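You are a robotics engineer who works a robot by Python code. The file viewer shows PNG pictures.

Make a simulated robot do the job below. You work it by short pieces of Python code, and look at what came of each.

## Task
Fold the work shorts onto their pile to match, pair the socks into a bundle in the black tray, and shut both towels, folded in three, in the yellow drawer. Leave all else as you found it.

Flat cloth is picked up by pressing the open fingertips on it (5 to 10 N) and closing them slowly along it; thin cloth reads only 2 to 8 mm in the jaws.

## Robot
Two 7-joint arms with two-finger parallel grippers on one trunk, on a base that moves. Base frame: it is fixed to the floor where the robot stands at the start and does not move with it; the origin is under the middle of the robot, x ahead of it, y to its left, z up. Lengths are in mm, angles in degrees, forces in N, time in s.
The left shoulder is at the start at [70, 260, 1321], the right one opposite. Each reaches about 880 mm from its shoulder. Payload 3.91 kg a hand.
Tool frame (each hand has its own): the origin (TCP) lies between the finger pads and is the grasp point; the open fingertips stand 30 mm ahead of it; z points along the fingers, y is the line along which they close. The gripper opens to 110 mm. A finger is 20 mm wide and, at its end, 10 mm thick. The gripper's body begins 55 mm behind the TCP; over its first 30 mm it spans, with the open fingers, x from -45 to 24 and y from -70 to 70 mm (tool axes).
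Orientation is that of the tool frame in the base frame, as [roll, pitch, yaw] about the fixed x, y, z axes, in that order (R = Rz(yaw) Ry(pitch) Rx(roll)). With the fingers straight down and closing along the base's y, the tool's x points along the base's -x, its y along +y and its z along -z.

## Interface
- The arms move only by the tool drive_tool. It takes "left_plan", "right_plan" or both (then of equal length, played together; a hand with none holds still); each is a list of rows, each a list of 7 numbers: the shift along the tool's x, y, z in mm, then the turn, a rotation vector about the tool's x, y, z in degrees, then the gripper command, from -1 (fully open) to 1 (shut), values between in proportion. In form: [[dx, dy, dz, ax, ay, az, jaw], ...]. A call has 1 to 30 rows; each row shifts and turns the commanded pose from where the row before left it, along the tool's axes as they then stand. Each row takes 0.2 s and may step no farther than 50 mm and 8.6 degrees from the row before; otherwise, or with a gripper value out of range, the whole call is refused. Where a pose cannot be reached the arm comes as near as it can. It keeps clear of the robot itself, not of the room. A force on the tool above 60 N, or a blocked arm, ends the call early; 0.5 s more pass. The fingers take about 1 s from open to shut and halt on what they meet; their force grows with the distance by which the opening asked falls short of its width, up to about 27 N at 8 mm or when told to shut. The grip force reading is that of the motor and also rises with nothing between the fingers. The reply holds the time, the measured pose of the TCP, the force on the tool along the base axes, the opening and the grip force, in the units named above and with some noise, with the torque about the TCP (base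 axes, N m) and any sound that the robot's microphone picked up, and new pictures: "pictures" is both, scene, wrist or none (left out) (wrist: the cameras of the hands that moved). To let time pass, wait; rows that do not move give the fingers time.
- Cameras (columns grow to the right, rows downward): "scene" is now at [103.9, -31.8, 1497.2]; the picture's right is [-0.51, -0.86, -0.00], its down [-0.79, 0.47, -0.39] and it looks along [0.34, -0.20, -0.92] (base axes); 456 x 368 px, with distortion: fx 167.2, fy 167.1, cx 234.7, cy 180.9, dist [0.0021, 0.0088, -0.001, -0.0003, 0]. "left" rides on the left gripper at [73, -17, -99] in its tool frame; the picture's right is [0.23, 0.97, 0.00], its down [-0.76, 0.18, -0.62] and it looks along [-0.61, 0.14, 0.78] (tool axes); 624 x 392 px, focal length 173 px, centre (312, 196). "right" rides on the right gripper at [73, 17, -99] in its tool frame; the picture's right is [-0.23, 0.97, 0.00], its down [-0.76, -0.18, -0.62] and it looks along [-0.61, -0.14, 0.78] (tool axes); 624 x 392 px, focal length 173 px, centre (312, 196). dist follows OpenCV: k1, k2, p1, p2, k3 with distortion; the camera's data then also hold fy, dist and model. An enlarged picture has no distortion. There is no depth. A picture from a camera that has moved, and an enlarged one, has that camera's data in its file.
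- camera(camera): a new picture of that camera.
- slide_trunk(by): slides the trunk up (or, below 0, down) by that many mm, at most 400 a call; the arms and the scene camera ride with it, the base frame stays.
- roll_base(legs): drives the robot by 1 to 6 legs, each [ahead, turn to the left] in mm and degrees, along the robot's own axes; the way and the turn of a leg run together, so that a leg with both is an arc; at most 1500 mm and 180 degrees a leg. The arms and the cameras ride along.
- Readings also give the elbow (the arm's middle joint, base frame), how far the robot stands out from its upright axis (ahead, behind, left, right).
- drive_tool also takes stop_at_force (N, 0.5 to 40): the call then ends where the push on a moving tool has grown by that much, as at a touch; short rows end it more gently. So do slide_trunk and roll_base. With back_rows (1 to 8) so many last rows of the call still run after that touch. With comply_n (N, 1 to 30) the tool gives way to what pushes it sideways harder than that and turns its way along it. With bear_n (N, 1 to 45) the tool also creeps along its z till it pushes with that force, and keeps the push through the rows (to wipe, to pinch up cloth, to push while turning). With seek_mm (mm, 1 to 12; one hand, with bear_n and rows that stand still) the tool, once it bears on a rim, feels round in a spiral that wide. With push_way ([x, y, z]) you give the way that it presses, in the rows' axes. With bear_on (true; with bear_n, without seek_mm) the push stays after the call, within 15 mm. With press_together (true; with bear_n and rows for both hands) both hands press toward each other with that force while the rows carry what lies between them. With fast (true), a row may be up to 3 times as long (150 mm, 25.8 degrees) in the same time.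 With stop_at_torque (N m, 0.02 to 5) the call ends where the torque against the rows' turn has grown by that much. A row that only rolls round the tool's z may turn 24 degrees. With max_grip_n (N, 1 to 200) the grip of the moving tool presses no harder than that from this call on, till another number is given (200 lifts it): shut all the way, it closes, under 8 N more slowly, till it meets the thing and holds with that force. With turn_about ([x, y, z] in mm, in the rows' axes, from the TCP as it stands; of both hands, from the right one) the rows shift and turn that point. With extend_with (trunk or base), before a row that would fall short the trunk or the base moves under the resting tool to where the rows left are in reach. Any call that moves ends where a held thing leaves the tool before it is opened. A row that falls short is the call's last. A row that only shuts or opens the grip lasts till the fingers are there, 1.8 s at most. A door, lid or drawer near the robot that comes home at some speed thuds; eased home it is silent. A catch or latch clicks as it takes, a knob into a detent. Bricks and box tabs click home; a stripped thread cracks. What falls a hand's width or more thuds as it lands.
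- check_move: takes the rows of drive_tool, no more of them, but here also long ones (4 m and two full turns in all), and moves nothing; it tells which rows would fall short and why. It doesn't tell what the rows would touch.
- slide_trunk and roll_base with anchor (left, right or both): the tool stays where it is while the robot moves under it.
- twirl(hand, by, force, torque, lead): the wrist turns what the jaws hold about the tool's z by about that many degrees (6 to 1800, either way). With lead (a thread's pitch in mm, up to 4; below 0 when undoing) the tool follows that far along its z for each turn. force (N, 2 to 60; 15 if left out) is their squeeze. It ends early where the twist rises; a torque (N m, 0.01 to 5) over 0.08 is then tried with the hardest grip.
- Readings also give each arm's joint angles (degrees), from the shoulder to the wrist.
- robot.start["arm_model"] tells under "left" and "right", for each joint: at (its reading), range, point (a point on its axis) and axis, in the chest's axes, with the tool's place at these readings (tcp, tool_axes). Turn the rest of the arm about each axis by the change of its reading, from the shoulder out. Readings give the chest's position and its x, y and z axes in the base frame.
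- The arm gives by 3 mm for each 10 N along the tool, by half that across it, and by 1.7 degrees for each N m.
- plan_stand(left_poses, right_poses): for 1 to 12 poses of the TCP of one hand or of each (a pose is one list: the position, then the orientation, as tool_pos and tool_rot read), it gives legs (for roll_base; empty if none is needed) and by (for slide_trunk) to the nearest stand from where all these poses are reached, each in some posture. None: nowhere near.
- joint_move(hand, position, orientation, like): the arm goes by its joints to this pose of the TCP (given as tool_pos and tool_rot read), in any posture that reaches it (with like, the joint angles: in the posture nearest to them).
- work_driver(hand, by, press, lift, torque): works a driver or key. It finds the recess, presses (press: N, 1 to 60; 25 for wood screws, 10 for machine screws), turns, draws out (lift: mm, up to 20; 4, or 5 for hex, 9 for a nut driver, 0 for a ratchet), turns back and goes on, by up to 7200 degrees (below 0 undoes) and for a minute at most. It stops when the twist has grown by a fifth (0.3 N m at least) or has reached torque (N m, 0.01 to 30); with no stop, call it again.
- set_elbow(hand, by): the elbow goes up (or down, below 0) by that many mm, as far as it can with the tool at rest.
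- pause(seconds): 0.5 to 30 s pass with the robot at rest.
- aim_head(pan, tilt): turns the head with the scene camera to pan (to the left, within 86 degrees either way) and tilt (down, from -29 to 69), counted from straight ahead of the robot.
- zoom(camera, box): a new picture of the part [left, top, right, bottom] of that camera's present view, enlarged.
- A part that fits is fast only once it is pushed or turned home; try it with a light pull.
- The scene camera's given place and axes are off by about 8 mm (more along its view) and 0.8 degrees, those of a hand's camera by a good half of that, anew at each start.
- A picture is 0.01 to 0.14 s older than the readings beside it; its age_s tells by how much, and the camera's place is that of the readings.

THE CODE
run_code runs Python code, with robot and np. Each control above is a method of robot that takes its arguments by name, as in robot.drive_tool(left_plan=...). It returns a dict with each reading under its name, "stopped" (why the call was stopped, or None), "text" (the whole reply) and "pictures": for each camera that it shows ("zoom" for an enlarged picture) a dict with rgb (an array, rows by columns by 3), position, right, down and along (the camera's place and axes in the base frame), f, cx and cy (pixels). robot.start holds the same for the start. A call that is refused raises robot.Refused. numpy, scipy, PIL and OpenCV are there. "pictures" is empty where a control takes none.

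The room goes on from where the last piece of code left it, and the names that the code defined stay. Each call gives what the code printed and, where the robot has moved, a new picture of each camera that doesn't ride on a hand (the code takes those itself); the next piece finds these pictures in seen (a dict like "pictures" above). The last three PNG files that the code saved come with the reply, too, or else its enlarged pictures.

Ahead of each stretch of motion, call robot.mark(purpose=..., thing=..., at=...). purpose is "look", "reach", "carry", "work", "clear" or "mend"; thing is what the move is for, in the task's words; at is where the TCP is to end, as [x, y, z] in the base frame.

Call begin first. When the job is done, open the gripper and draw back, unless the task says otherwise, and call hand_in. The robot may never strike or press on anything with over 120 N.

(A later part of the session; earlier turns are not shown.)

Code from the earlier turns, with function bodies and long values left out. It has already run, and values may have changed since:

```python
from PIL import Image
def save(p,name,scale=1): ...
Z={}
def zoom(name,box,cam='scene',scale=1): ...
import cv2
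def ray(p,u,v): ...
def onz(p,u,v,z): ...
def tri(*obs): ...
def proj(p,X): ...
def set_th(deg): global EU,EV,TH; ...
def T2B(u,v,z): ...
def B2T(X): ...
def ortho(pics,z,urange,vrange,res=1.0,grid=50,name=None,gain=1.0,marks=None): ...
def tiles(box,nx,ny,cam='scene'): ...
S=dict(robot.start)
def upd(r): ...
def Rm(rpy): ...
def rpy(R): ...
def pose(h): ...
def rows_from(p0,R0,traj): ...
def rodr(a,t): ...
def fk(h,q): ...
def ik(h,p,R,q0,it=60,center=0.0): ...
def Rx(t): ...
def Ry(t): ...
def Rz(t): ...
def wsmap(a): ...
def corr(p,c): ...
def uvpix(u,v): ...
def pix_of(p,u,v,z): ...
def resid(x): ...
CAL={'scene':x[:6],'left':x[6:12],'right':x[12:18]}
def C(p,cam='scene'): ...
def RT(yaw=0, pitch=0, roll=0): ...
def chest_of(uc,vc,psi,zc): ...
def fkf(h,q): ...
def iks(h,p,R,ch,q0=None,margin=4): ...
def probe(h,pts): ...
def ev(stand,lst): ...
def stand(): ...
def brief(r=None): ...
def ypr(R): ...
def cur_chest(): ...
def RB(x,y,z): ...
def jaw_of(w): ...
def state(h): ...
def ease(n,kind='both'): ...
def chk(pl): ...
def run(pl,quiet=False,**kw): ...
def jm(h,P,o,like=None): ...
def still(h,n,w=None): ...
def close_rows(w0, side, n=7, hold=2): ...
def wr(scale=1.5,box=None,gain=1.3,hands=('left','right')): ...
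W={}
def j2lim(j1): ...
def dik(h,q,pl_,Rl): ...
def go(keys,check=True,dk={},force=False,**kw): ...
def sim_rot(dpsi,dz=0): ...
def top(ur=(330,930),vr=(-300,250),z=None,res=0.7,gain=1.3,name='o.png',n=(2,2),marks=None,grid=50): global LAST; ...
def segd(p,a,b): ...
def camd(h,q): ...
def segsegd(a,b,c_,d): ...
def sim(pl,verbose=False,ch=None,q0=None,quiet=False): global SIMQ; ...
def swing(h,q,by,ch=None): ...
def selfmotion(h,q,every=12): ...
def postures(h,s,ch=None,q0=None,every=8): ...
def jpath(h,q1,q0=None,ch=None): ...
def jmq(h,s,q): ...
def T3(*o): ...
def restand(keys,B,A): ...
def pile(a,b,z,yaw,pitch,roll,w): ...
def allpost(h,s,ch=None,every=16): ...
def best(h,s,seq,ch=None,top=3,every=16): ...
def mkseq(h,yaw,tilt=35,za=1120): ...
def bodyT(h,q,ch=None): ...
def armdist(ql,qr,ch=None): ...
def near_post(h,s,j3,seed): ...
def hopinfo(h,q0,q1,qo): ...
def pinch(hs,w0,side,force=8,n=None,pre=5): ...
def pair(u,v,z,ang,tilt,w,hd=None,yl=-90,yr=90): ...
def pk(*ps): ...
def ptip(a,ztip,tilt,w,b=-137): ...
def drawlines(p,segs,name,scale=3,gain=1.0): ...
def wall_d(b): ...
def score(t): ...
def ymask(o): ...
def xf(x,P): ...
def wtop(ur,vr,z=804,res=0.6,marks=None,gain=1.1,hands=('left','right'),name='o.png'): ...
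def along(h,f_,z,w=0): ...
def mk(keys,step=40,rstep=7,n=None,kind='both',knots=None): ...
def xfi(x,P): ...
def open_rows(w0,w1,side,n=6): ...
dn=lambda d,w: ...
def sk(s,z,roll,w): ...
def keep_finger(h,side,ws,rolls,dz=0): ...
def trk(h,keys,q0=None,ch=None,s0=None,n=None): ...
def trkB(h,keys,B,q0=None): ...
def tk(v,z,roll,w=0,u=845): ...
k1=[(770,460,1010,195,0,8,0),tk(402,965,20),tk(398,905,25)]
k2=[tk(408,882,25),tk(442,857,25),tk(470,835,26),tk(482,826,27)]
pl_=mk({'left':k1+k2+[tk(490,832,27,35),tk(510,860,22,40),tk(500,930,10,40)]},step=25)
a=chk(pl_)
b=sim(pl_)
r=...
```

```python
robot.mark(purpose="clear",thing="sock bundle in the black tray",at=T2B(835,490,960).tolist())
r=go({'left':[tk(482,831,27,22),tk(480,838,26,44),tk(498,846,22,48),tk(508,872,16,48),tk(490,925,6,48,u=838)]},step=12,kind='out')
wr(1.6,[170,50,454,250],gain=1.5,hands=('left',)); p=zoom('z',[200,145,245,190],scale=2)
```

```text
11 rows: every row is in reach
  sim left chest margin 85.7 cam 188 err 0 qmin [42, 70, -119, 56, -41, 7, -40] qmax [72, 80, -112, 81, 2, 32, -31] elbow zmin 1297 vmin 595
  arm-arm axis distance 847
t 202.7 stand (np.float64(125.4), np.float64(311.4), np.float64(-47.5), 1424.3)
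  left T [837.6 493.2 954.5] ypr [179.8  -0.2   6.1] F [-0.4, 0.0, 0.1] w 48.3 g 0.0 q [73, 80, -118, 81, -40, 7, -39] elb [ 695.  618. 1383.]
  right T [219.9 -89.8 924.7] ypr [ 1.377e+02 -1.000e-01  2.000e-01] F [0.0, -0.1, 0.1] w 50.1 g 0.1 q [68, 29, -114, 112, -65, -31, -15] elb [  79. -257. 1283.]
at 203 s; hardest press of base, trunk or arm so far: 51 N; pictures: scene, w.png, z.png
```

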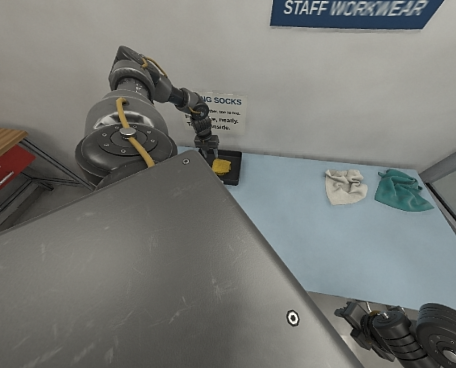

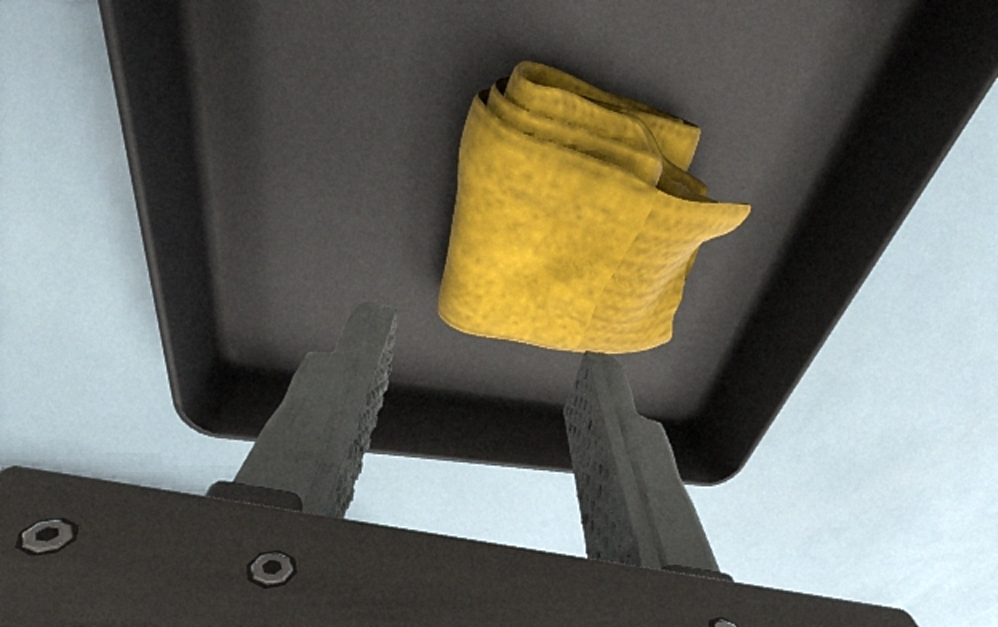

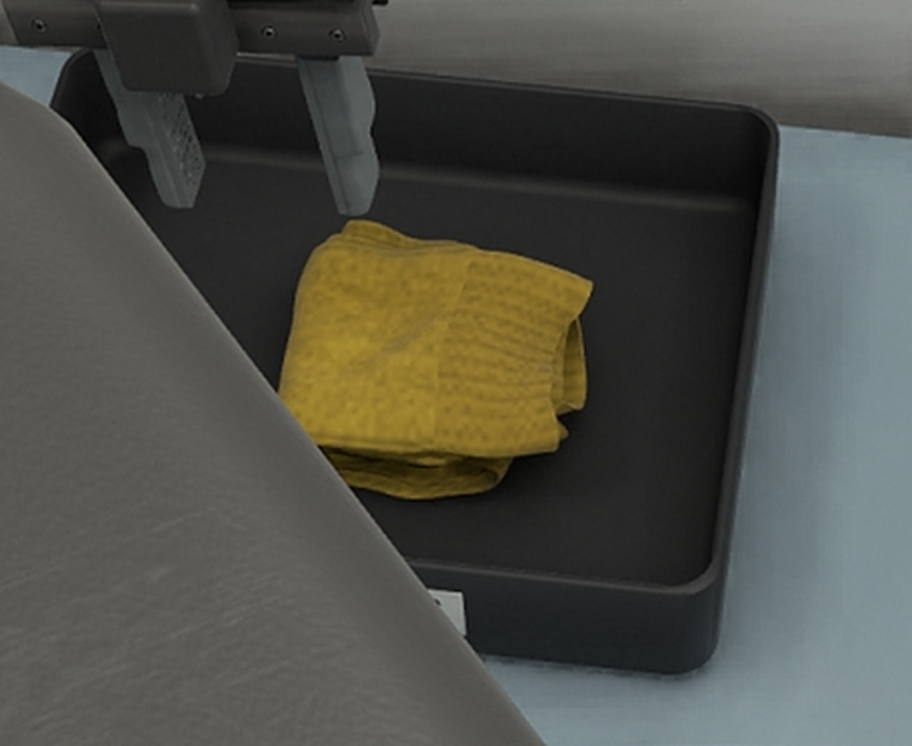

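```python
ZS=Z['z']; WS=W['left']
def pr2(u,v,z,ang,hd,yl=180,yr=180,pitch=0,w=0,roll=0):
    a=np.radians(ang); e=np.array([-np.sin(a),np.cos(a)])*hd; sl=1 if yl==0 else -1; sr=1 if yr==0 else -1
    return {'left':(u+e[0],v+e[1],z,yl+ang,sl*pitch,sl*roll,w),'right':(u-e[0],v-e[1],z,yr+ang,sr*pitch,-sr*roll,w)}
B4=(215,-330,15,1423); ch4=chest_of(*B4)
for yy in (0,180):
    gl=(722,-208,870,yy+7,0,0,40); gr=(828,-374,870,yy+70,0,0,40)
    seq=pk(pr2(720,-270,1000,30,105,yy,yy),pr2(660,-200,1280,20,115,yy,yy,20),pr2(560,-190,1250,15,115,yy,yy,20),pr2(720,-150,1110,15,115,yy,yy,10),pr2(570,-190,980,15,115,yy,yy,0),pr2(440,-225,838,15,115,yy,yy,0))
    best('left',gl,[gl[:2]+(834,)+gl[3:]]+seq['left'],ch=ch4,top=3); best('right',gr,[gr[:2]+(834,)+gr[3:]]+seq['right'],ch=ch4,top=3)
print(S['left_joint angles'],S['right_joint angles'])
```

```text
left 7 [51, -11, -63, 31, -65, -46, 104] (1.5, 180, 125, 2, 292, [35, 26, -91, 107, -75, -55, 164])
    left 7 [54, -12, -73, 30, -66, -36, 110] (-1.3, 181, 125, 2, 287, [35, 26, -91, 107, -75, -55, 164])
    left 7 [57, -13, -84, 30, -66, -26, 117] (-2.5, 181, 125, 2, 285, [35, 26, -91, 107, -75, -55, 164])
    right 70 [35, 3, -9, 50, -50, -80, 0] (1.5, 58, 142, 2, 187, [-9, 9, -46, 105, -1, -92, 48])
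    right 70 [32, 1, -5, 53, -40, -84, -11] (2.5, 58, 142, 2, 187, [-9, 9, -46, 105, -1, -92, 48])
    right 70 [29, -1, -4, 58, -18, -87, -32] (2.5, 58, 142, 2, 187, [-9, 9, -46, 105, -1, -92, 48])
    left 187 [52, -11, -64, 31, -66, -44, -75] (1.2, 150, 29, 2, 223, [66, 7, -146, 110, -39, -41, 6])
    left 187 [54, -12, -75, 30, -66, -35, -69] (-1.7, 154, 29, 2, 223, [66, 7, -146, 110, -39, -41, 6])
    left 187 [57, -13, -85, 30, -66, -25, -62] (-2.5, 154, 29, 2, 223, [66, 7, -146, 110, -39, -41, 6])
    right 250 [76, 6, -142, 54, -36, 15, -82] (18.4, 157, 0, 3, 146, [60, -1, -133, 102, -54, -38, 12])
    right 250 [48, 10, -45, 38, -69, -49, -145] (21.4, 154, 0, 2, 146, [56, 3, -126, 102, -59, -40, 8])
    right 250 [52, 11, -56, 38, -69, -40, -138] (21.4, 154, 0, 2, 146, [56, 3, -126, 102, -59, -40, 8])
[73.1, 79.6, -118.3, 81.1, -40.2, 7.0, -38.6] [68.0, 28.8, -113.5, 112.2, -64.7, -30.6, -14.6]
at 203 s; hardest press of base, trunk or arm so far: 51 N; pictures: none, as the robot has not moved
```

```python
B4=(215,-290,0,1423); ch4=chest_of(*B4); yy=180
gl=(722,-208,870,yy+7,0,0,40); gr=(828,-374,870,yy+70,0,0,40)
for ztop,ut,pt,rl in ((1280,680,20,0),(1280,720,30,0),(1280,720,10,0),(1280,700,20,-15),(1280,700,20,15),(1220,700,20,0)):
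    seq=pk(pr2(740,-280,1000,20,105,yy,yy),pr2(ut,-270,ztop,0,115,yy,yy,pt,roll=rl))
    print(ztop,ut,pt,rl); best('left',gl,[gl[:2]+(834,)+gl[3:]]+seq['left'],ch=ch4,top=1,every=24); best('right',gr,[gr[:2]+(834,)+gr[3:]]+seq['right'],ch=ch4,top=1,every=24)
```

```text
1280 680 20 0
    left 187 [75, -2, -135, 67, -43, 2, -7] (16.5, 183, 0, 9, 223, [126, 18, -113, 129, -66, 1, 19])
    right 250 [49, -20, 5, 17, 36, -62, 89] (0.3, 158, 165, 2, 143, [35, 11, -43, 123, 52, -114, 170])
1280 720 30 0
    left 187 [75, -2, -135, 67, -43, 2, -7] (16.5, 179, 0, 9, 223, [125, 16, -116, 127, -67, -11, 18])
    right 250 [49, -20, 5, 17, 36, -62, 89] (0.3, 158, 121, 2, 144, [47, 15, -54, 119, 64, -114, 170])
1280 720 10 0
    left 187 [75, -2, -135, 67, -43, 2, -7] (16.5, 183, 0, 9, 223, [124, 18, -115, 113, -65, 14, 3])
    right 250 [49, -20, 5, 17, 36, -62, 89] (0.3, 158, 175, 2, 144, [38, -1, -31, 106, 40, -114, 170])
1280 700 20 -15
    left 187 [75, -2, -135, 67, -43, 2, -7] (16.5, 182, 0, 9, 223, [122, 29, -113, 128, -57, -4, 11])
    right 250 [49, -20, 5, 17, 36, -62, 89] (0.3, 158, 131, 2, 143, [29, -1, -28, 123, 46, -114, 170])
1280 700 20 15
    left 187 [75, -2, -135, 67, -43, 2, -7] (16.5, 183, 0, 9, 223, [127, 6, -117, 120, -74, 7, 14])
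    right 250 [49, -20, 5, 17, 36, -62, 89] (0.3, 158, 181, 2, 143, [45, 13, -52, 113, 50, -114, 170])
1220 700 20 0
    left 187 [75, -2, -135, 67, -43, 2, -7] (16.5, 181, 0, 9, 223, [118, 16, -118, 125, -64, -8, 15])
    right 250 [49, -20, 5, 17, 36, -62, 89] (0.3, 158, 124, 2, 143, [35, 11, -47, 117, 57, -114, 170])
at 203 s; hardest press of base, trunk or arm so far: 51 N; pictures: none, as the robot has not moved
```

```python
def hi_post(h,s,ch,j3=-115):
    for sd in ([68,5,-115,60,-55,-8],[60,15,-100,90,-65,-30]):
        for j7 in (0,-100,100):
            q,ep,er,_,_=iks(h,T2B(*s[:3]),RT(*s[3:6]),ch,q0=np.array(sd+[j7],float),margin=3)
            if ep+er<3 and q[2]<-50:
                q,e=dik(h,q,ch[1].T@(T2B(*s[:3])-ch[0]),ch[1].T@RT(*s[3:6])); return min(selfmotion(h,q,4),key=lambda q:abs(q[2]-j3))
    return None
for B4 in ((215,-290,0,1423),(220,-290,6,1423),(220,-290,6,1350)):
    ch4=chest_of(*B4); a=B4[2]
    seq=pk(pr2(740,-280,1000,20,105),pr2(700,-220,1260,a,115,pitch=20),pr2(580,-230,1230,a,115,pitch=20),pr2(720,-215,1090,a,115,pitch=10),pr2(580,-230,980,a,115),pr2(440,-245,838,a,115))
    for h,g_ in (('left',gl),('right',gr)):
        q=hi_post(h,g_,ch4); print(B4,h,None if q is None else (q.round().astype(int).tolist(),trk(h,[g_[:2]+(834,)+g_[3:]]+seq[h],q0=q,ch=ch4,s0=g_)))
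```

```text
(215, -290, 0, 1423) left ([68, 3, -116, 63, -56, -8, -20], (20.0, 151, 37, 2, 223, [64, 7, -146, 112, -40, -44, 8]))
(215, -290, 0, 1423) right ([65, -15, -145, 17, -45, 32, -102], (4.4, 153, 22, 2, 144, [56, 1, -128, 103, -60, -42, 12]))
(220, -290, 6, 1423) left ([66, -5, -115, 54, -59, -7, -27], (11.1, 153, 24, 2, 223, [64, 2, -146, 110, -42, -42, 13]))
(220, -290, 6, 1423) right ([66, -1, -115, 31, -57, 7, -114], (-6.3, 95, 297, 2, 67, [37, -22, -100, 4, -64, -14, -61]))
(220, -290, 6, 1350) left ([76, -2, -115, 69, -63, -5, -16], (16.2, 157, 18, 2, 223, [74, -3, -146, 124, -49, -42, 29]))
(220, -290, 6, 1350) right ([76, 7, -115, 54, -61, 4, -103], (9.8, 163, 0, 2, 144, [75, -12, -145, 121, -48, -37, 35]))
at 203 s; hardest press of base, trunk or arm so far: 51 N; pictures: none, as the robot has not moved
```

```python
robot.mark(purpose="clear",thing="left hand back from the tray",at=T2B(619,113,985).tolist())
r=go({'left':[(800,400,985,172,0,0,44),(740,290,990,160,0,0,40)]},step=40,kind='in')
W['left']=robot.camera(camera='left')['pictures']['left']
uv,_=proj(C(W['left'],'left'),T2B(845,450,825)); print(uv)
u0,v0=uv[0]; p=zoom('zs',[max(0,u0-70),max(0,v0-55),min(624,u0+70),min(392,v0+55)],cam='left',scale=1.6) if 0<u0<624 and 0<v0<392 else None
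r=go({'left':[(619,113,985,140,0,0,40)]},step=40,kind='out')
p=zoom('z',[200,145,245,190],scale=2)
```

```text
6 rows: every row is in reach
  sim left chest margin 81.6 cam 178 err 0 qmin [75, 60, -118, 84, -59, -11, -37] qmax [81, 79, -115, 102, -44, 4, -22] elbow zmin 1379 vmin 489
  arm-arm axis distance 643
t 204.4 stand (np.float64(125.4), np.float64(311.4), np.float64(-47.5), 1423.3)
  left T [740.8 290.4 989.5] ypr [1.601e+02 1.000e-01 0.000e+00] F [-0.5, 0.6, 0.4] w 41.4 g 0.1 q [81, 60, -114, 102, -59, -10, -22] elb [ 739.  490. 1378.]
  right T [220.  -89.5 925. ] ypr [ 1.377e+02 -1.000e-01  2.000e-01] F [0.5, -0.1, 0.2] w 50.1 g 0.1 q [68, 29, -114, 112, -65, -30, -14] elb [  79. -257. 1283.]
[[162.98860531  44.52118436]]
6 rows: every row is in reach
  sim left chest margin 52.2 cam 177 err 0 qmin [80, 30, -114, 99, -65, -13, -20] qmax [81, 55, -112, 104, -61, -12, -15] elbow zmin 1355 vmin 300
  arm-arm axis distance 444
t 206.1 stand (np.float64(125.4), np.float64(311.4), np.float64(-47.5), 1423.5)
  left T [619.1 111.2 984.9] ypr [140.2   0.2  -0.2] F [-0.2, 0.0, 0.0] w 41.4 g 0.1 q [80, 30, -112, 98, -65, -12, -15] elb [ 713.  298. 1354.]
  right T [219.9 -89.8 924.8] ypr [ 1.377e+02 -1.000e-01  2.000e-01] F [0.0, 0.0, 0.2] w 50.1 g 0.1 q [68, 29, -114, 112, -65, -30, -14] elb [  79. -257. 1283.]
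at 206 s; hardest press of base, trunk or arm so far: 51 N; pictures: scene, zs.png, z.png
```

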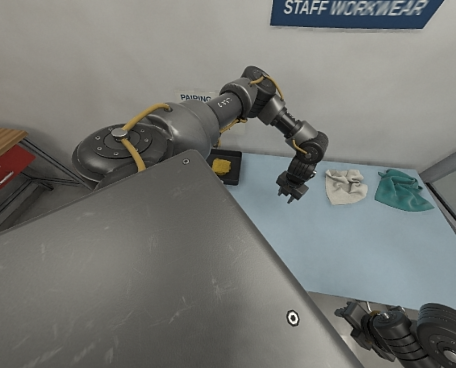

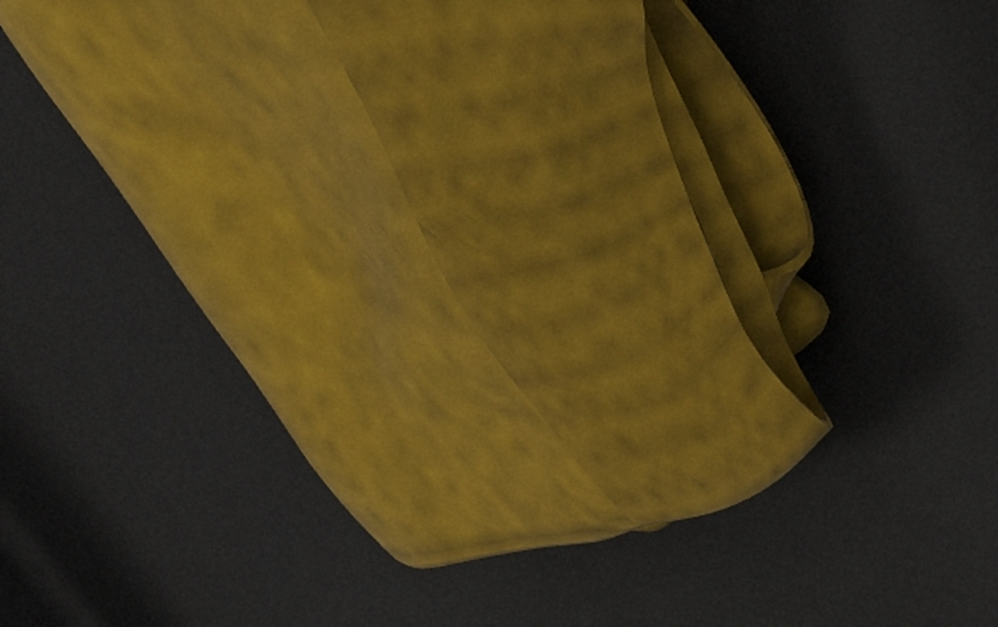

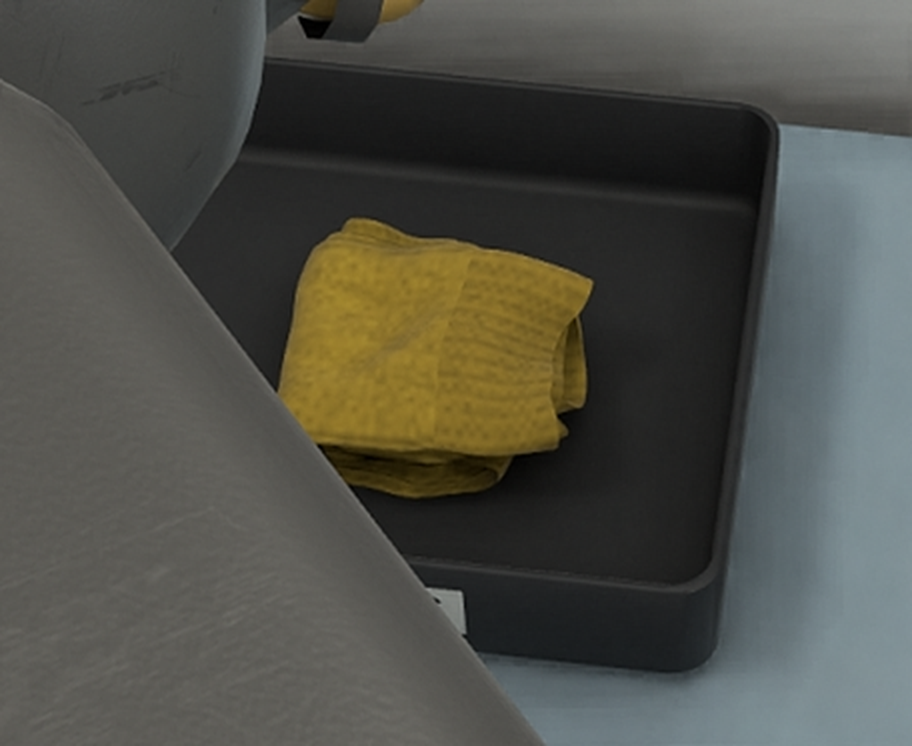

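```python
robot.mark(purpose="reach",thing="white towel: two corners",at=T2B(722,-208,834).tolist())
r=upd(robot.roll_base(legs=[[0,-40.5],[528,0],[112,91]])); brief(r)
r=upd(robot.aim_head(pan=-5,tilt=58))
top(ur=(640,1020),vr=(-760,-100),res=0.45,gain=1.1,z=804,n=(3,2),grid=20);
```

```text
t 215.1 stand (np.float64(211.2), np.float64(-286.8), np.float64(2.0), 1423.5)
  left T [681.2 -41.9 984.8] ypr [-1.701e+02 -1.000e-01  1.000e-01] F [-0.5, -0.2, 0.2] w 41.4 g 0.0 q [80, 30, -111, 99, -65, -12, -15] elb [ 598.  153. 1353.]
  right T [ 575.7 -477.4  924.3] ypr [-1.727e+02 -1.000e-01  2.000e-01] F [0.2, -0.1, 0.1] w 50.1 g 0.0 q [68, 29, -113, 112, -65, -31, -15] elb [ 611. -692. 1283.]
at 217 s; hardest press of base, trunk or arm so far: 51 N; pictures: scene, o.png
```

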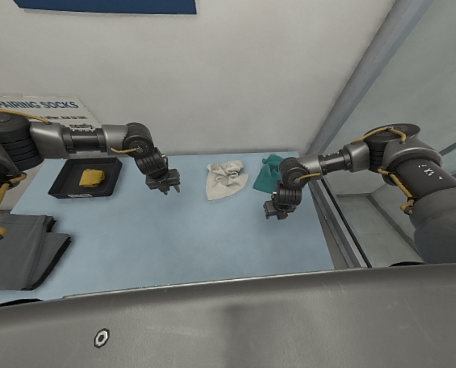

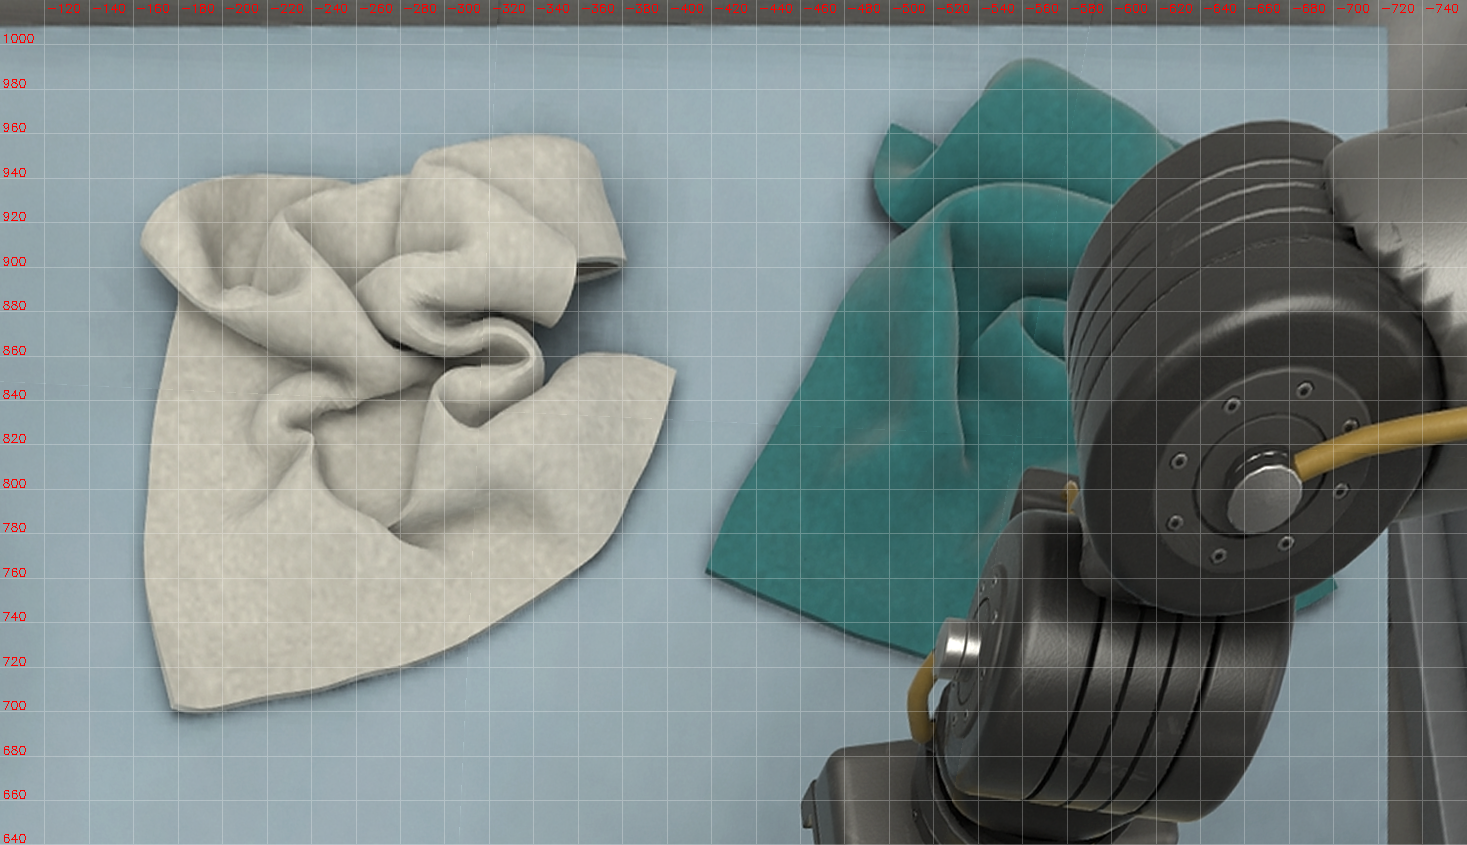

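```python
r=upd(robot.slide_trunk(by=-70)); brief(r)
k={'left':[(705,-140,895,187,0,0,40),(717,-204.5,866,187,0,0,40)],'right':[(720,-430,900,220,0,0,44),(829,-382,868,250,0,0,40)]}
r=go(k,step=35)
wtop({'left':(660,820),'right':(740,900)},{'left':(-300,-120),'right':(-460,-280)},res=0.25,marks=[(717,-204.5),(829,-382)])
```

```text
t 218.2 stand (np.float64(211.2), np.float64(-286.8), np.float64(2.0), 1353.7)
  left T [681.  -41.4 915.2] ypr [-1.701e+02 -1.000e-01  1.000e-01] F [-0.6, -0.3, -0.1] w 41.4 g 0.1 q [80, 30, -112, 99, -65, -12, -15] elb [ 598.  152. 1284.]
  right T [ 575.2 -477.1  854.7] ypr [-1.727e+02 -1.000e-01  2.000e-01] F [0.3, -0.1, 0.1] w 50.1 g 0.0 q [68, 29, -113, 112, -65, -31, -14] elb [ 611. -692. 1213.]
10 rows: every row is in reach
  sim left chest margin 25.2 cam 177 err 0 qmin [74, 4, -112, 72, -65, -12, -16] qmax [80, 29, -111, 98, -64, -8, -14] elbow zmin 1239 vmin -15
  sim right chest margin 19.3 cam 164 err 0 qmin [69, -2, -125, 42, -66, -29, -105] qmax [80, 28, -111, 111, -56, 15, -18] elbow zmin 1220 vmin -689
  arm-arm axis distance 190
t 220.9 stand (np.float64(211.2), np.float64(-286.8), np.float64(2.0), 1353.7)
  left T [ 716.6 -204.6  865.4] ypr [-1.73e+02  1.00e-01  1.00e-01] F [-0.5, -0.1, 0.1] w 41.4 g 0.0 q [74, 4, -110, 72, -64, -9, -16] elb [ 632.  -13. 1236.]
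  right T [ 830.  -382.1  867.9] ypr [-1.1e+02  0.0e+00 -1.0e-01] F [0.1, -0.1, 0.1] w 39.9 g 0.0 q [77, -2, -125, 42, -56, 15, -105] elb [ 651. -492. 1250.]
at 221 s; hardest press of base, trunk or arm so far: 51 N; pictures: scene, o.png
```

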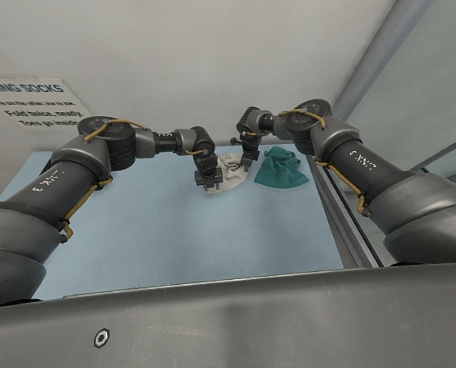

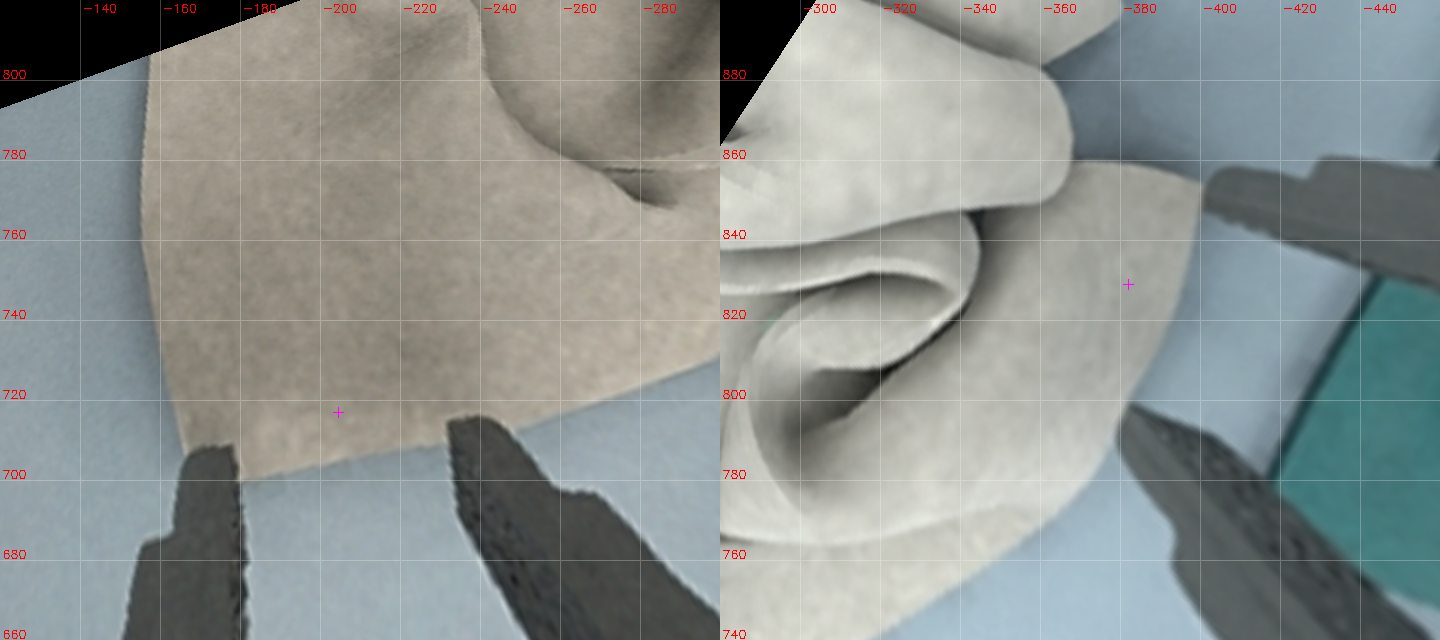

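```python
ims=[]
for h in ('left','right'):
    p=robot.zoom(camera=h,box=[240,110,384,220])['pictures']['zoom']; P,R=pose(h); w=S[h+'_gripper_width']/2
    im=cv2.resize(np.clip(np.asarray(p['rgb']).astype(float)*1.6,0,255).astype(np.uint8),None,fx=1.4,fy=1.4)
    for pp,col in ((p,(255,0,0)),(C(p,h),(0,255,0))):
        for sg in (-1,1):
            X=[P+R@np.array(a) for a in ([10,sg*w,5],[10,sg*w,30],[10,sg*(w+10),30],[10,sg*(w+10),15])]
            uv,_=proj(pp,X); cv2.polylines(im,[(uv*1.4).astype(np.int32)],False,col,1)
    ims.append(im)
Image.fromarray(np.hstack(ims)).save('c.png')
```

```text
at 221 s; hardest press of base, trunk or arm so far: 51 N; pictures: c.png
```

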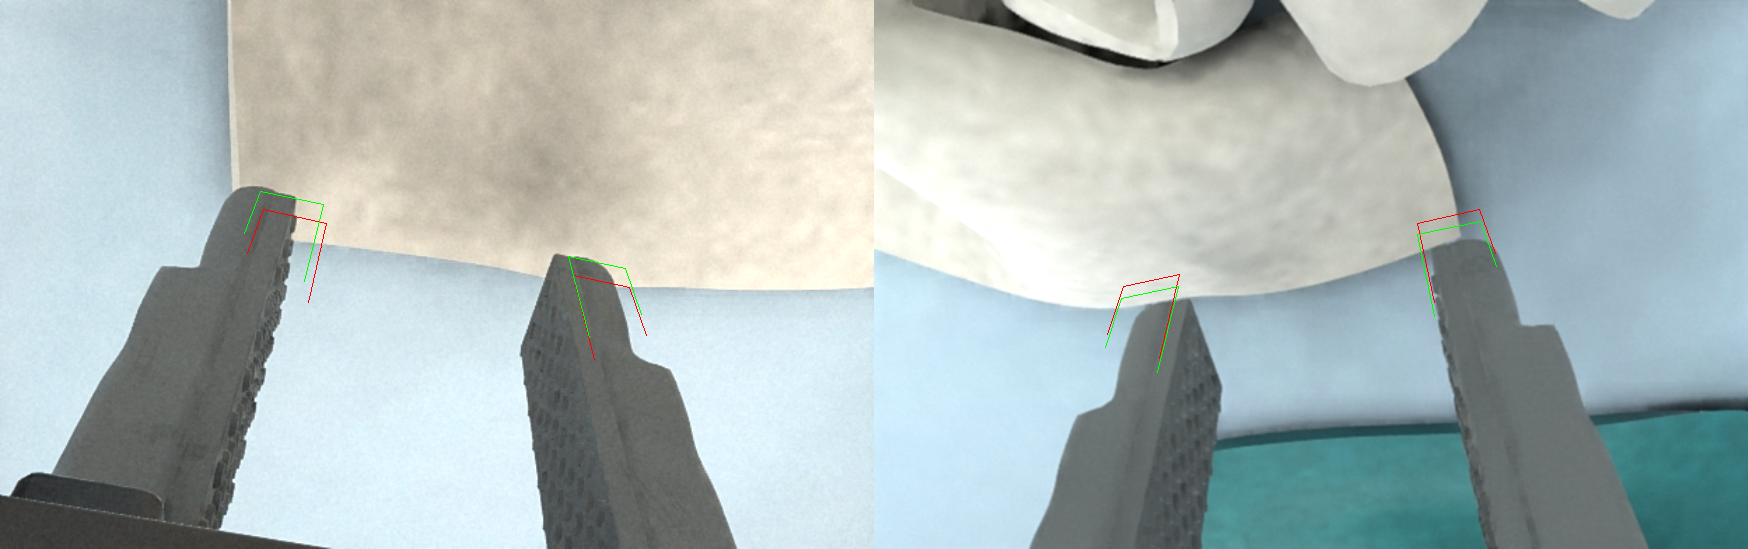

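```python
CAL['left']=CAL['left']+np.array([3.6,0.7,0,0,0,0]); CAL['right']=CAL['right']+np.array([-1.3,-2.3,0,0,0,0])
r=go({'left':[(717,-201.5,840,187,0,0,40)],'right':[(830,-381,840,250,0,0,40)]},step=11,n=3)
if r and not r['stopped']:
    r=pinch(('left','right'),40,{'left':1,'right':-1},force=7,pre=4)
    wr(1.3,[190,60,434,240],gain=1.1)
```

```text
3 rows: every row is in reach
  sim left chest margin 24.2 cam 179 err 0 qmin [71, 4, -112, 68, -64, -9, -19] qmax [73, 4, -111, 71, -62, -9, -17] elbow zmin 1220 vmin -19
  sim right chest margin 15.1 cam 182 err 0 qmin [73, -6, -129, 33, -55, 16, -107] qmax [75, -3, -126, 39, -54, 19, -106] elbow zmin 1224 vmin -485
  arm-arm axis distance 188
t 222.4 stand (np.float64(211.2), np.float64(-286.8), np.float64(2.0), 1353.7)
  left T [ 718.  -201.7  840.2] ypr [-1.73e+02  1.00e-01  1.00e-01] F [-0.5, -0.3, 0.2] w 41.4 g 0.1 q [71, 4, -112, 68, -62, -9, -20] elb [ 626.  -19. 1220.]
  right T [ 830.1 -380.5  840.1] ypr [-1.1e+02  0.0e+00 -1.0e-01] F [0.2, -0.1, 0.3] w 39.9 g 0.0 q [73, -6, -129, 33, -54, 19, -107] elb [ 638. -470. 1224.]
  * left_mean force [-1.03, 1.64, 7.07]
  * right_mean force [1.98, -0.27, 6.7]
t 225.2 stand (np.float64(211.2), np.float64(-286.8), np.float64(2.0), 1353.7)
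  left T [ 719.1 -218.8  833.7] ypr [-173.1   -0.5   -0.2] F [-1.3, 1.7, 7.6] w 7.2 g 3.4 q [70, 0, -112, 64, -62, -9, -20] elb [ 624.  -39. 1214.]
  right T [ 813.4 -373.8  833.6] ypr [-1.102e+02  1.000e-01  4.000e-01] F [2.1, -0.1, 6.5] w 7.2 g 3.4 q [73, -4, -126, 40, -54, 13, -104] elb [ 641. -483. 1225.]
at 225 s; hardest press of base, trunk or arm so far: 51 N; pictures: scene, w.png
```

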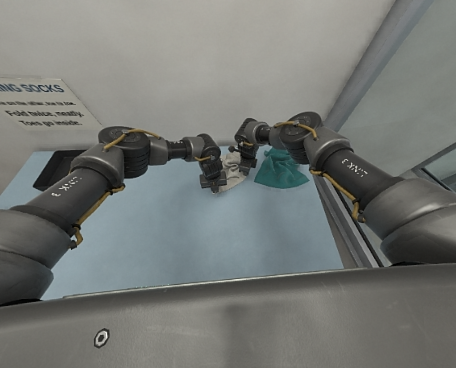

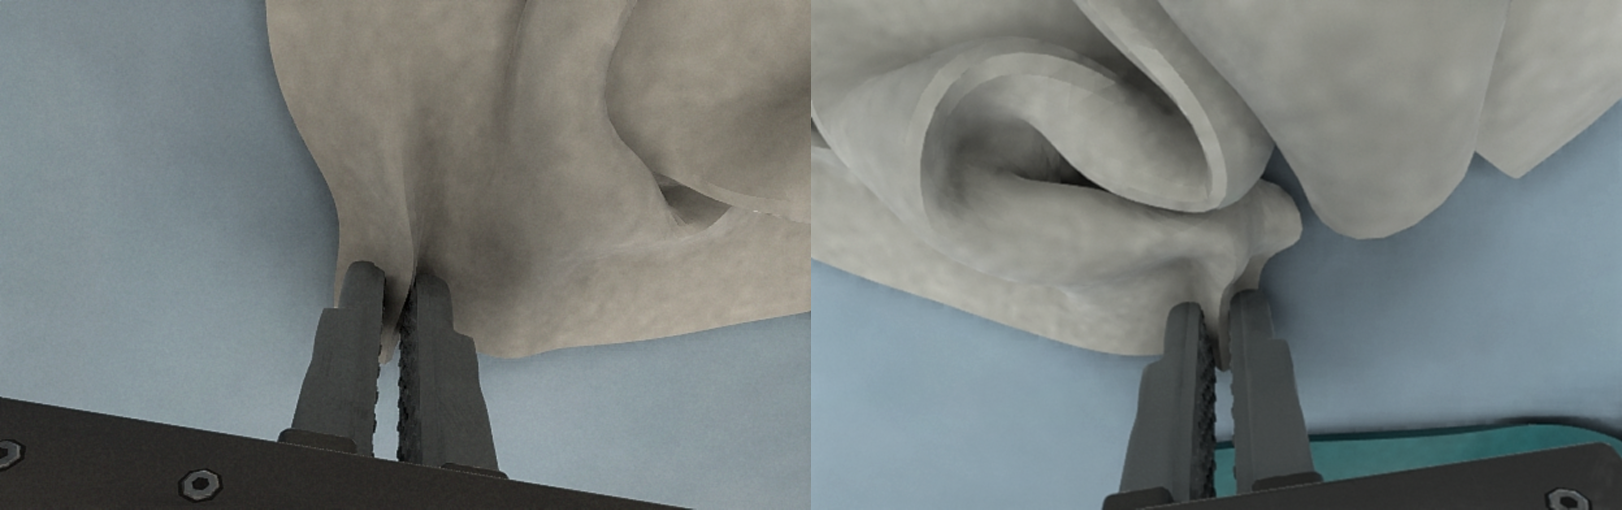

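```python
r=run({'left_plan':[[0,0,0,0,0,0,1.0]],'right_plan':[[0,0,0,0,0,0,1.0]]},max_grip_n=200)
```

```text
* left_mean force [-1.12, 1.71, 7.77]
  * right_mean force [2.15, -0.26, 6.6]
t 225.5 stand (np.float64(211.2), np.float64(-286.8), np.float64(2.0), 1353.7)
  left T [ 719.  -218.9  833.7] ypr [-173.1   -0.5   -0.2] F [-1.1, 1.7, 7.5] w 7.2 g 3.7 q [70, 0, -112, 64, -62, -9, -20] elb [ 624.  -39. 1214.]
  right T [ 813.4 -373.8  833.6] ypr [-1.102e+02  1.000e-01  4.000e-01] F [2.2, -0.3, 6.6] w 7.2 g 3.4 q [73, -4, -126, 40, -54, 13, -104] elb [ 641. -483. 1225.]
at 226 s; hardest press of base, trunk or arm so far: 51 N; pictures: scene
```

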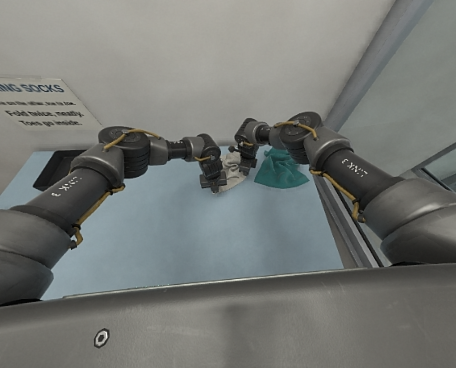

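```python
rows=[[0,0,0,0,0,0,jaw_of(12)],[0,0,0,0,0,0,1.0],[0,0,0,0,0,0,1.0]]
r=run({'left_plan':rows,'right_plan':rows})
```

```text
* left_mean force [-0.32, -0.3, 0.96]
  * right_mean force [0.07, -0.29, 2.72]
t 232.5 stand (np.float64(211.2), np.float64(-286.8), np.float64(2.0), 1353.7)
  left T [ 719.4 -219.   834.8] ypr [-173.2   -0.4   -0. ] F [-0.4, -0.2, 0.8] w 5.4 g 7.2 q [70, 1, -112, 64, -62, -9, -20] elb [ 624.  -37. 1215.]
  right T [ 814.2 -373.9  834.3] ypr [-110.4   -0.     0.4] F [0.1, -0.2, 2.8] w 4.2 g 27.2 q [73, -4, -126, 40, -54, 13, -104] elb [ 641. -484. 1226.]
at 233 s; hardest press of base, trunk or arm so far: 51 N; pictures: scene
```

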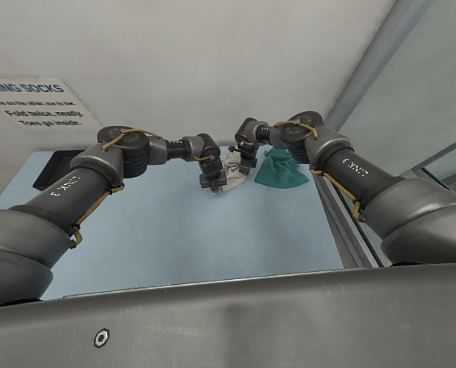

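```python
robot.mark(purpose="work",thing="white towel: lift to hang it out flat",at=T2B(690,-160,1260).tolist())
def two(u,v,z,ang,hd,dl=0,dr=0,pitch=0,roll=0,w=0):
    p=pr2(u,v,z,ang,hd,180,180,pitch,w,roll); l=list(p['left']); r_=list(p['right']); l[3]+=dl; r_[3]+=dr; return {'left':tuple(l),'right':tuple(r_)}
k=pk(two(764,-294,880,30,92,-20,34),two(735,-280,1020,16,97,-8,14,pitch=5),two(700,-265,1190,2,99,pitch=12))
r=go(k,step=30)
if r and not r['stopped']:
    r=upd(robot.slide_trunk(by=72)); brief(r); wr(1.4,gain=1.1)
```

```text
15 rows: every row is in reach
  sim left chest margin 21.9 cam 179 err 0 qmin [71, 1, -111, 66, -82, -10, -18] qmax [110, 16, -97, 114, -63, 5, 8] elbow zmin 1220 vmin -34
  sim right chest margin 18.4 cam 182 err 0 qmin [74, -3, -125, 43, -82, -5, -102] qmax [110, 17, -96, 113, -55, 12, 8] elbow zmin 1234 vmin -610
  arm-arm axis distance 167
t 236.7 stand (np.float64(211.2), np.float64(-286.8), np.float64(2.0), 1353.8)
  left T [ 698.3 -168.1 1186.3] ypr [-177.6  -11.7   -0.3] F [-0.5, -0.2, -0.1] w 5.4 g 6.4 q [118, 14, -110, 115, -69, 8, 10] elb [ 602.   49. 1522.]
  right T [ 704.5 -365.7 1187.6] ypr [-1.776e+02 -1.150e+01 -1.000e-01] F [0.3, 0.2, -0.1] w 3.9 g 26.6 q [119, 13, -110, 114, -68, 9, 10] elb [ 626. -591. 1524.]
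t 238.4 stand (np.float64(211.2), np.float64(-286.8), np.float64(2.0), 1424.5)
  left T [ 698.1 -167.5 1257.4] ypr [-177.6  -11.7   -0.3] F [-0.3, -0.4, 0.3] w 5.4 g 7.1 q [118, 14, -110, 115, -69, 8, 10] elb [ 603.   50. 1593.]
  right T [ 704.  -365.2 1258.7] ypr [-1.775e+02 -1.150e+01 -1.000e-01] F [0.4, 0.2, -0.3] w 3.9 g 26.8 q [119, 13, -111, 114, -68, 9, 10] elb [ 626. -591. 1596.]
at 239 s; hardest press of base, trunk or arm so far: 51 N; pictures: scene, w.png
```

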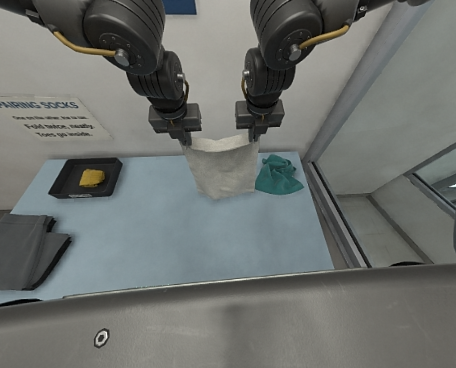

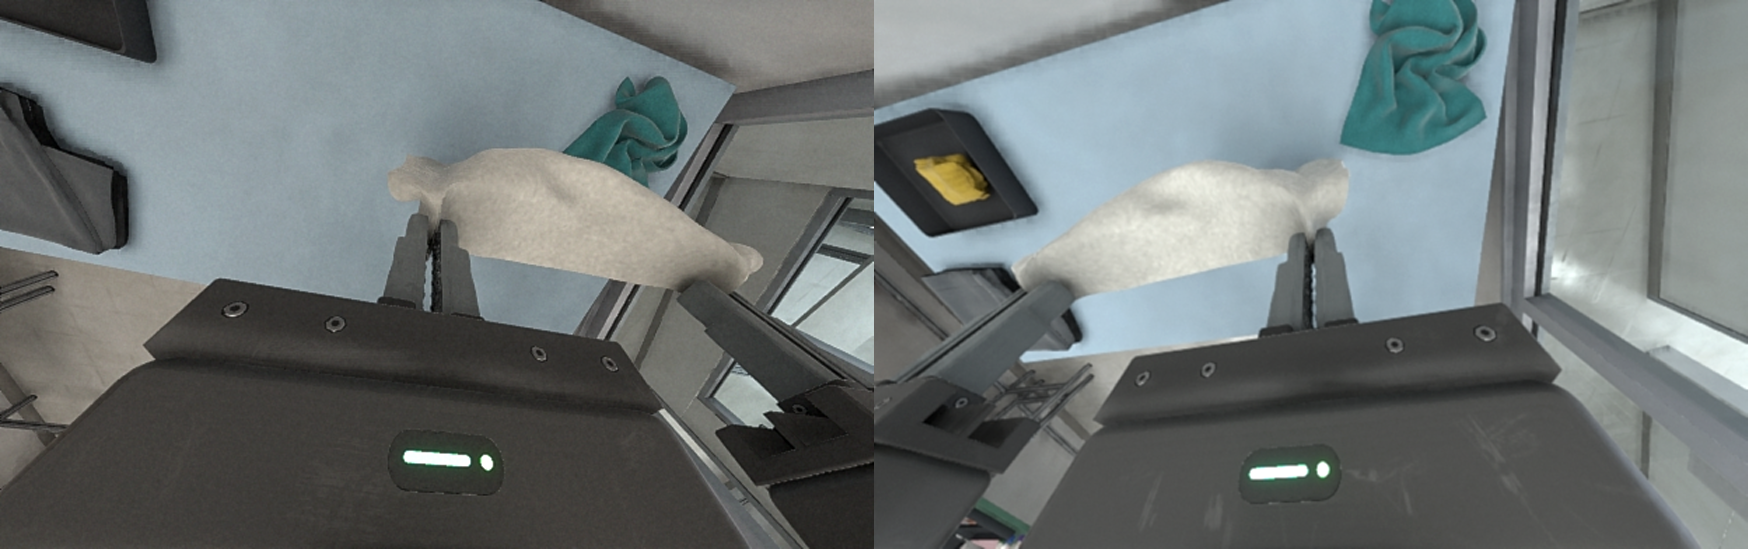

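```python
r=robot.camera(camera='scene')
print(stand(), state('left'), state('right'))
save(r['pictures']['scene']['rgb'],'s.png') if False else None
```

```text
(np.float64(211.2), np.float64(-286.8), np.float64(2.0), 1424.5) [ 6.98052546e+02 -1.67515650e+02  1.25740000e+03 -1.77627438e+02
 -1.17001560e+01 -2.93766788e-01  0.00000000e+00] [ 7.03966778e+02 -3.65243296e+02  1.25870000e+03 -1.77468338e+02
 -1.15000170e+01 -9.79924685e-02  0.00000000e+00]
at 242 s; hardest press of base, trunk or arm so far: 51 N; pictures: none, as the robot has not moved
```

```python
p=robot.camera(camera='scene')['pictures']['scene']; P0=p
save(p,'s.png',2.5)
wr(scale=1.4,gain=1.0)
print(p['position'],B2T(p['position']))
print([ (h,B2T(W[h]['position']).round()) for h in W])
```

```text
[ 390.6 -209.8 1611.9] [ 334.97951148 -290.47052672 1611.9       ]
[('left', array([ 748., -149., 1370.])), ('right', array([ 757., -381., 1371.]))]
at 242 s; hardest press of base, trunk or arm so far: 51 N; pictures: s.png, w.png
```

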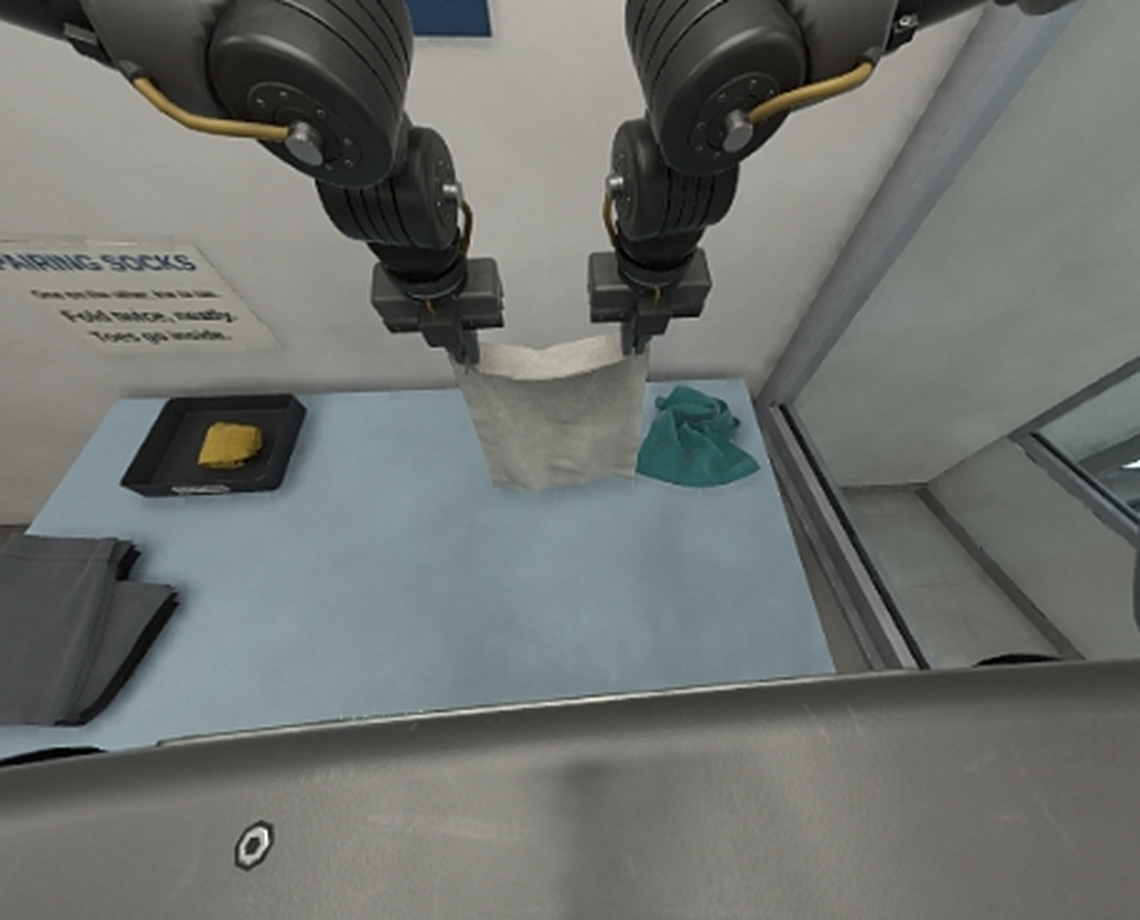

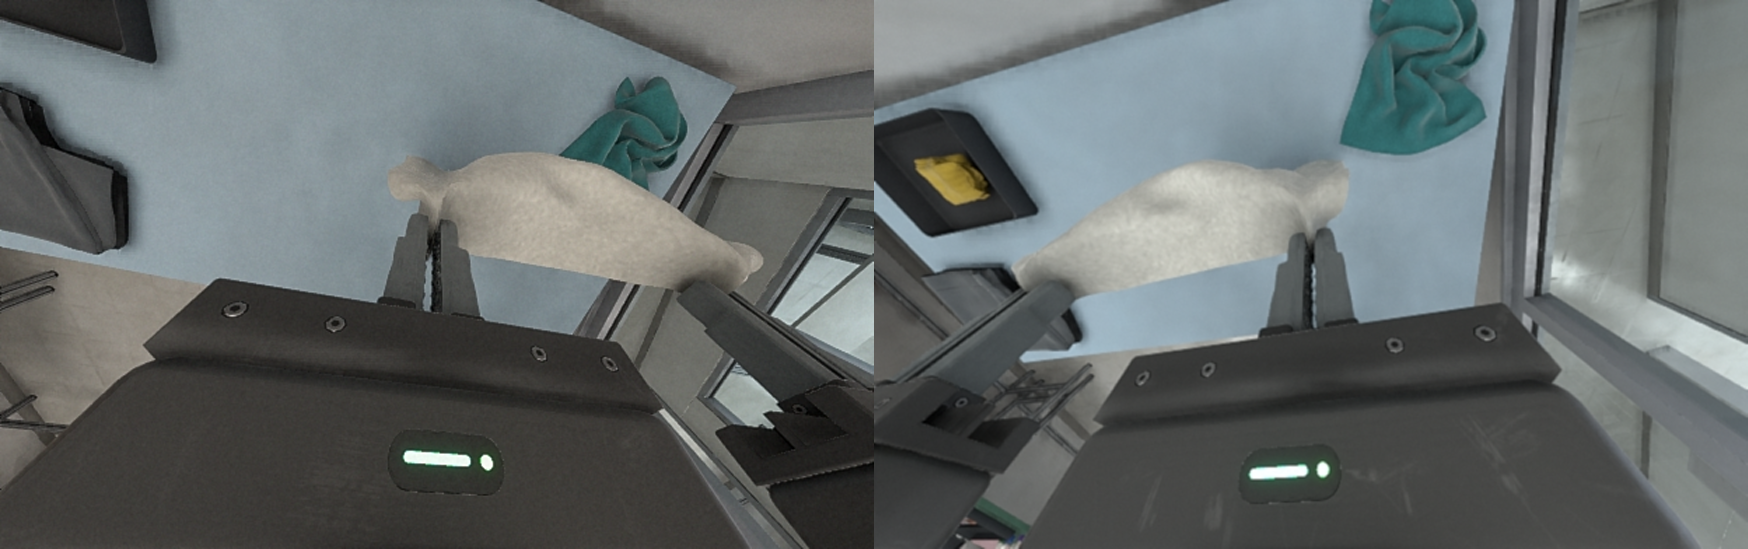

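```python
p=zoom('z1',[170,125,275,210],scale=2)
print(np.asarray(p['rgb']).shape)
```

```text
(373, 456, 3)
at 242 s; hardest press of base, trunk or arm so far: 51 N; pictures: z1.png
```

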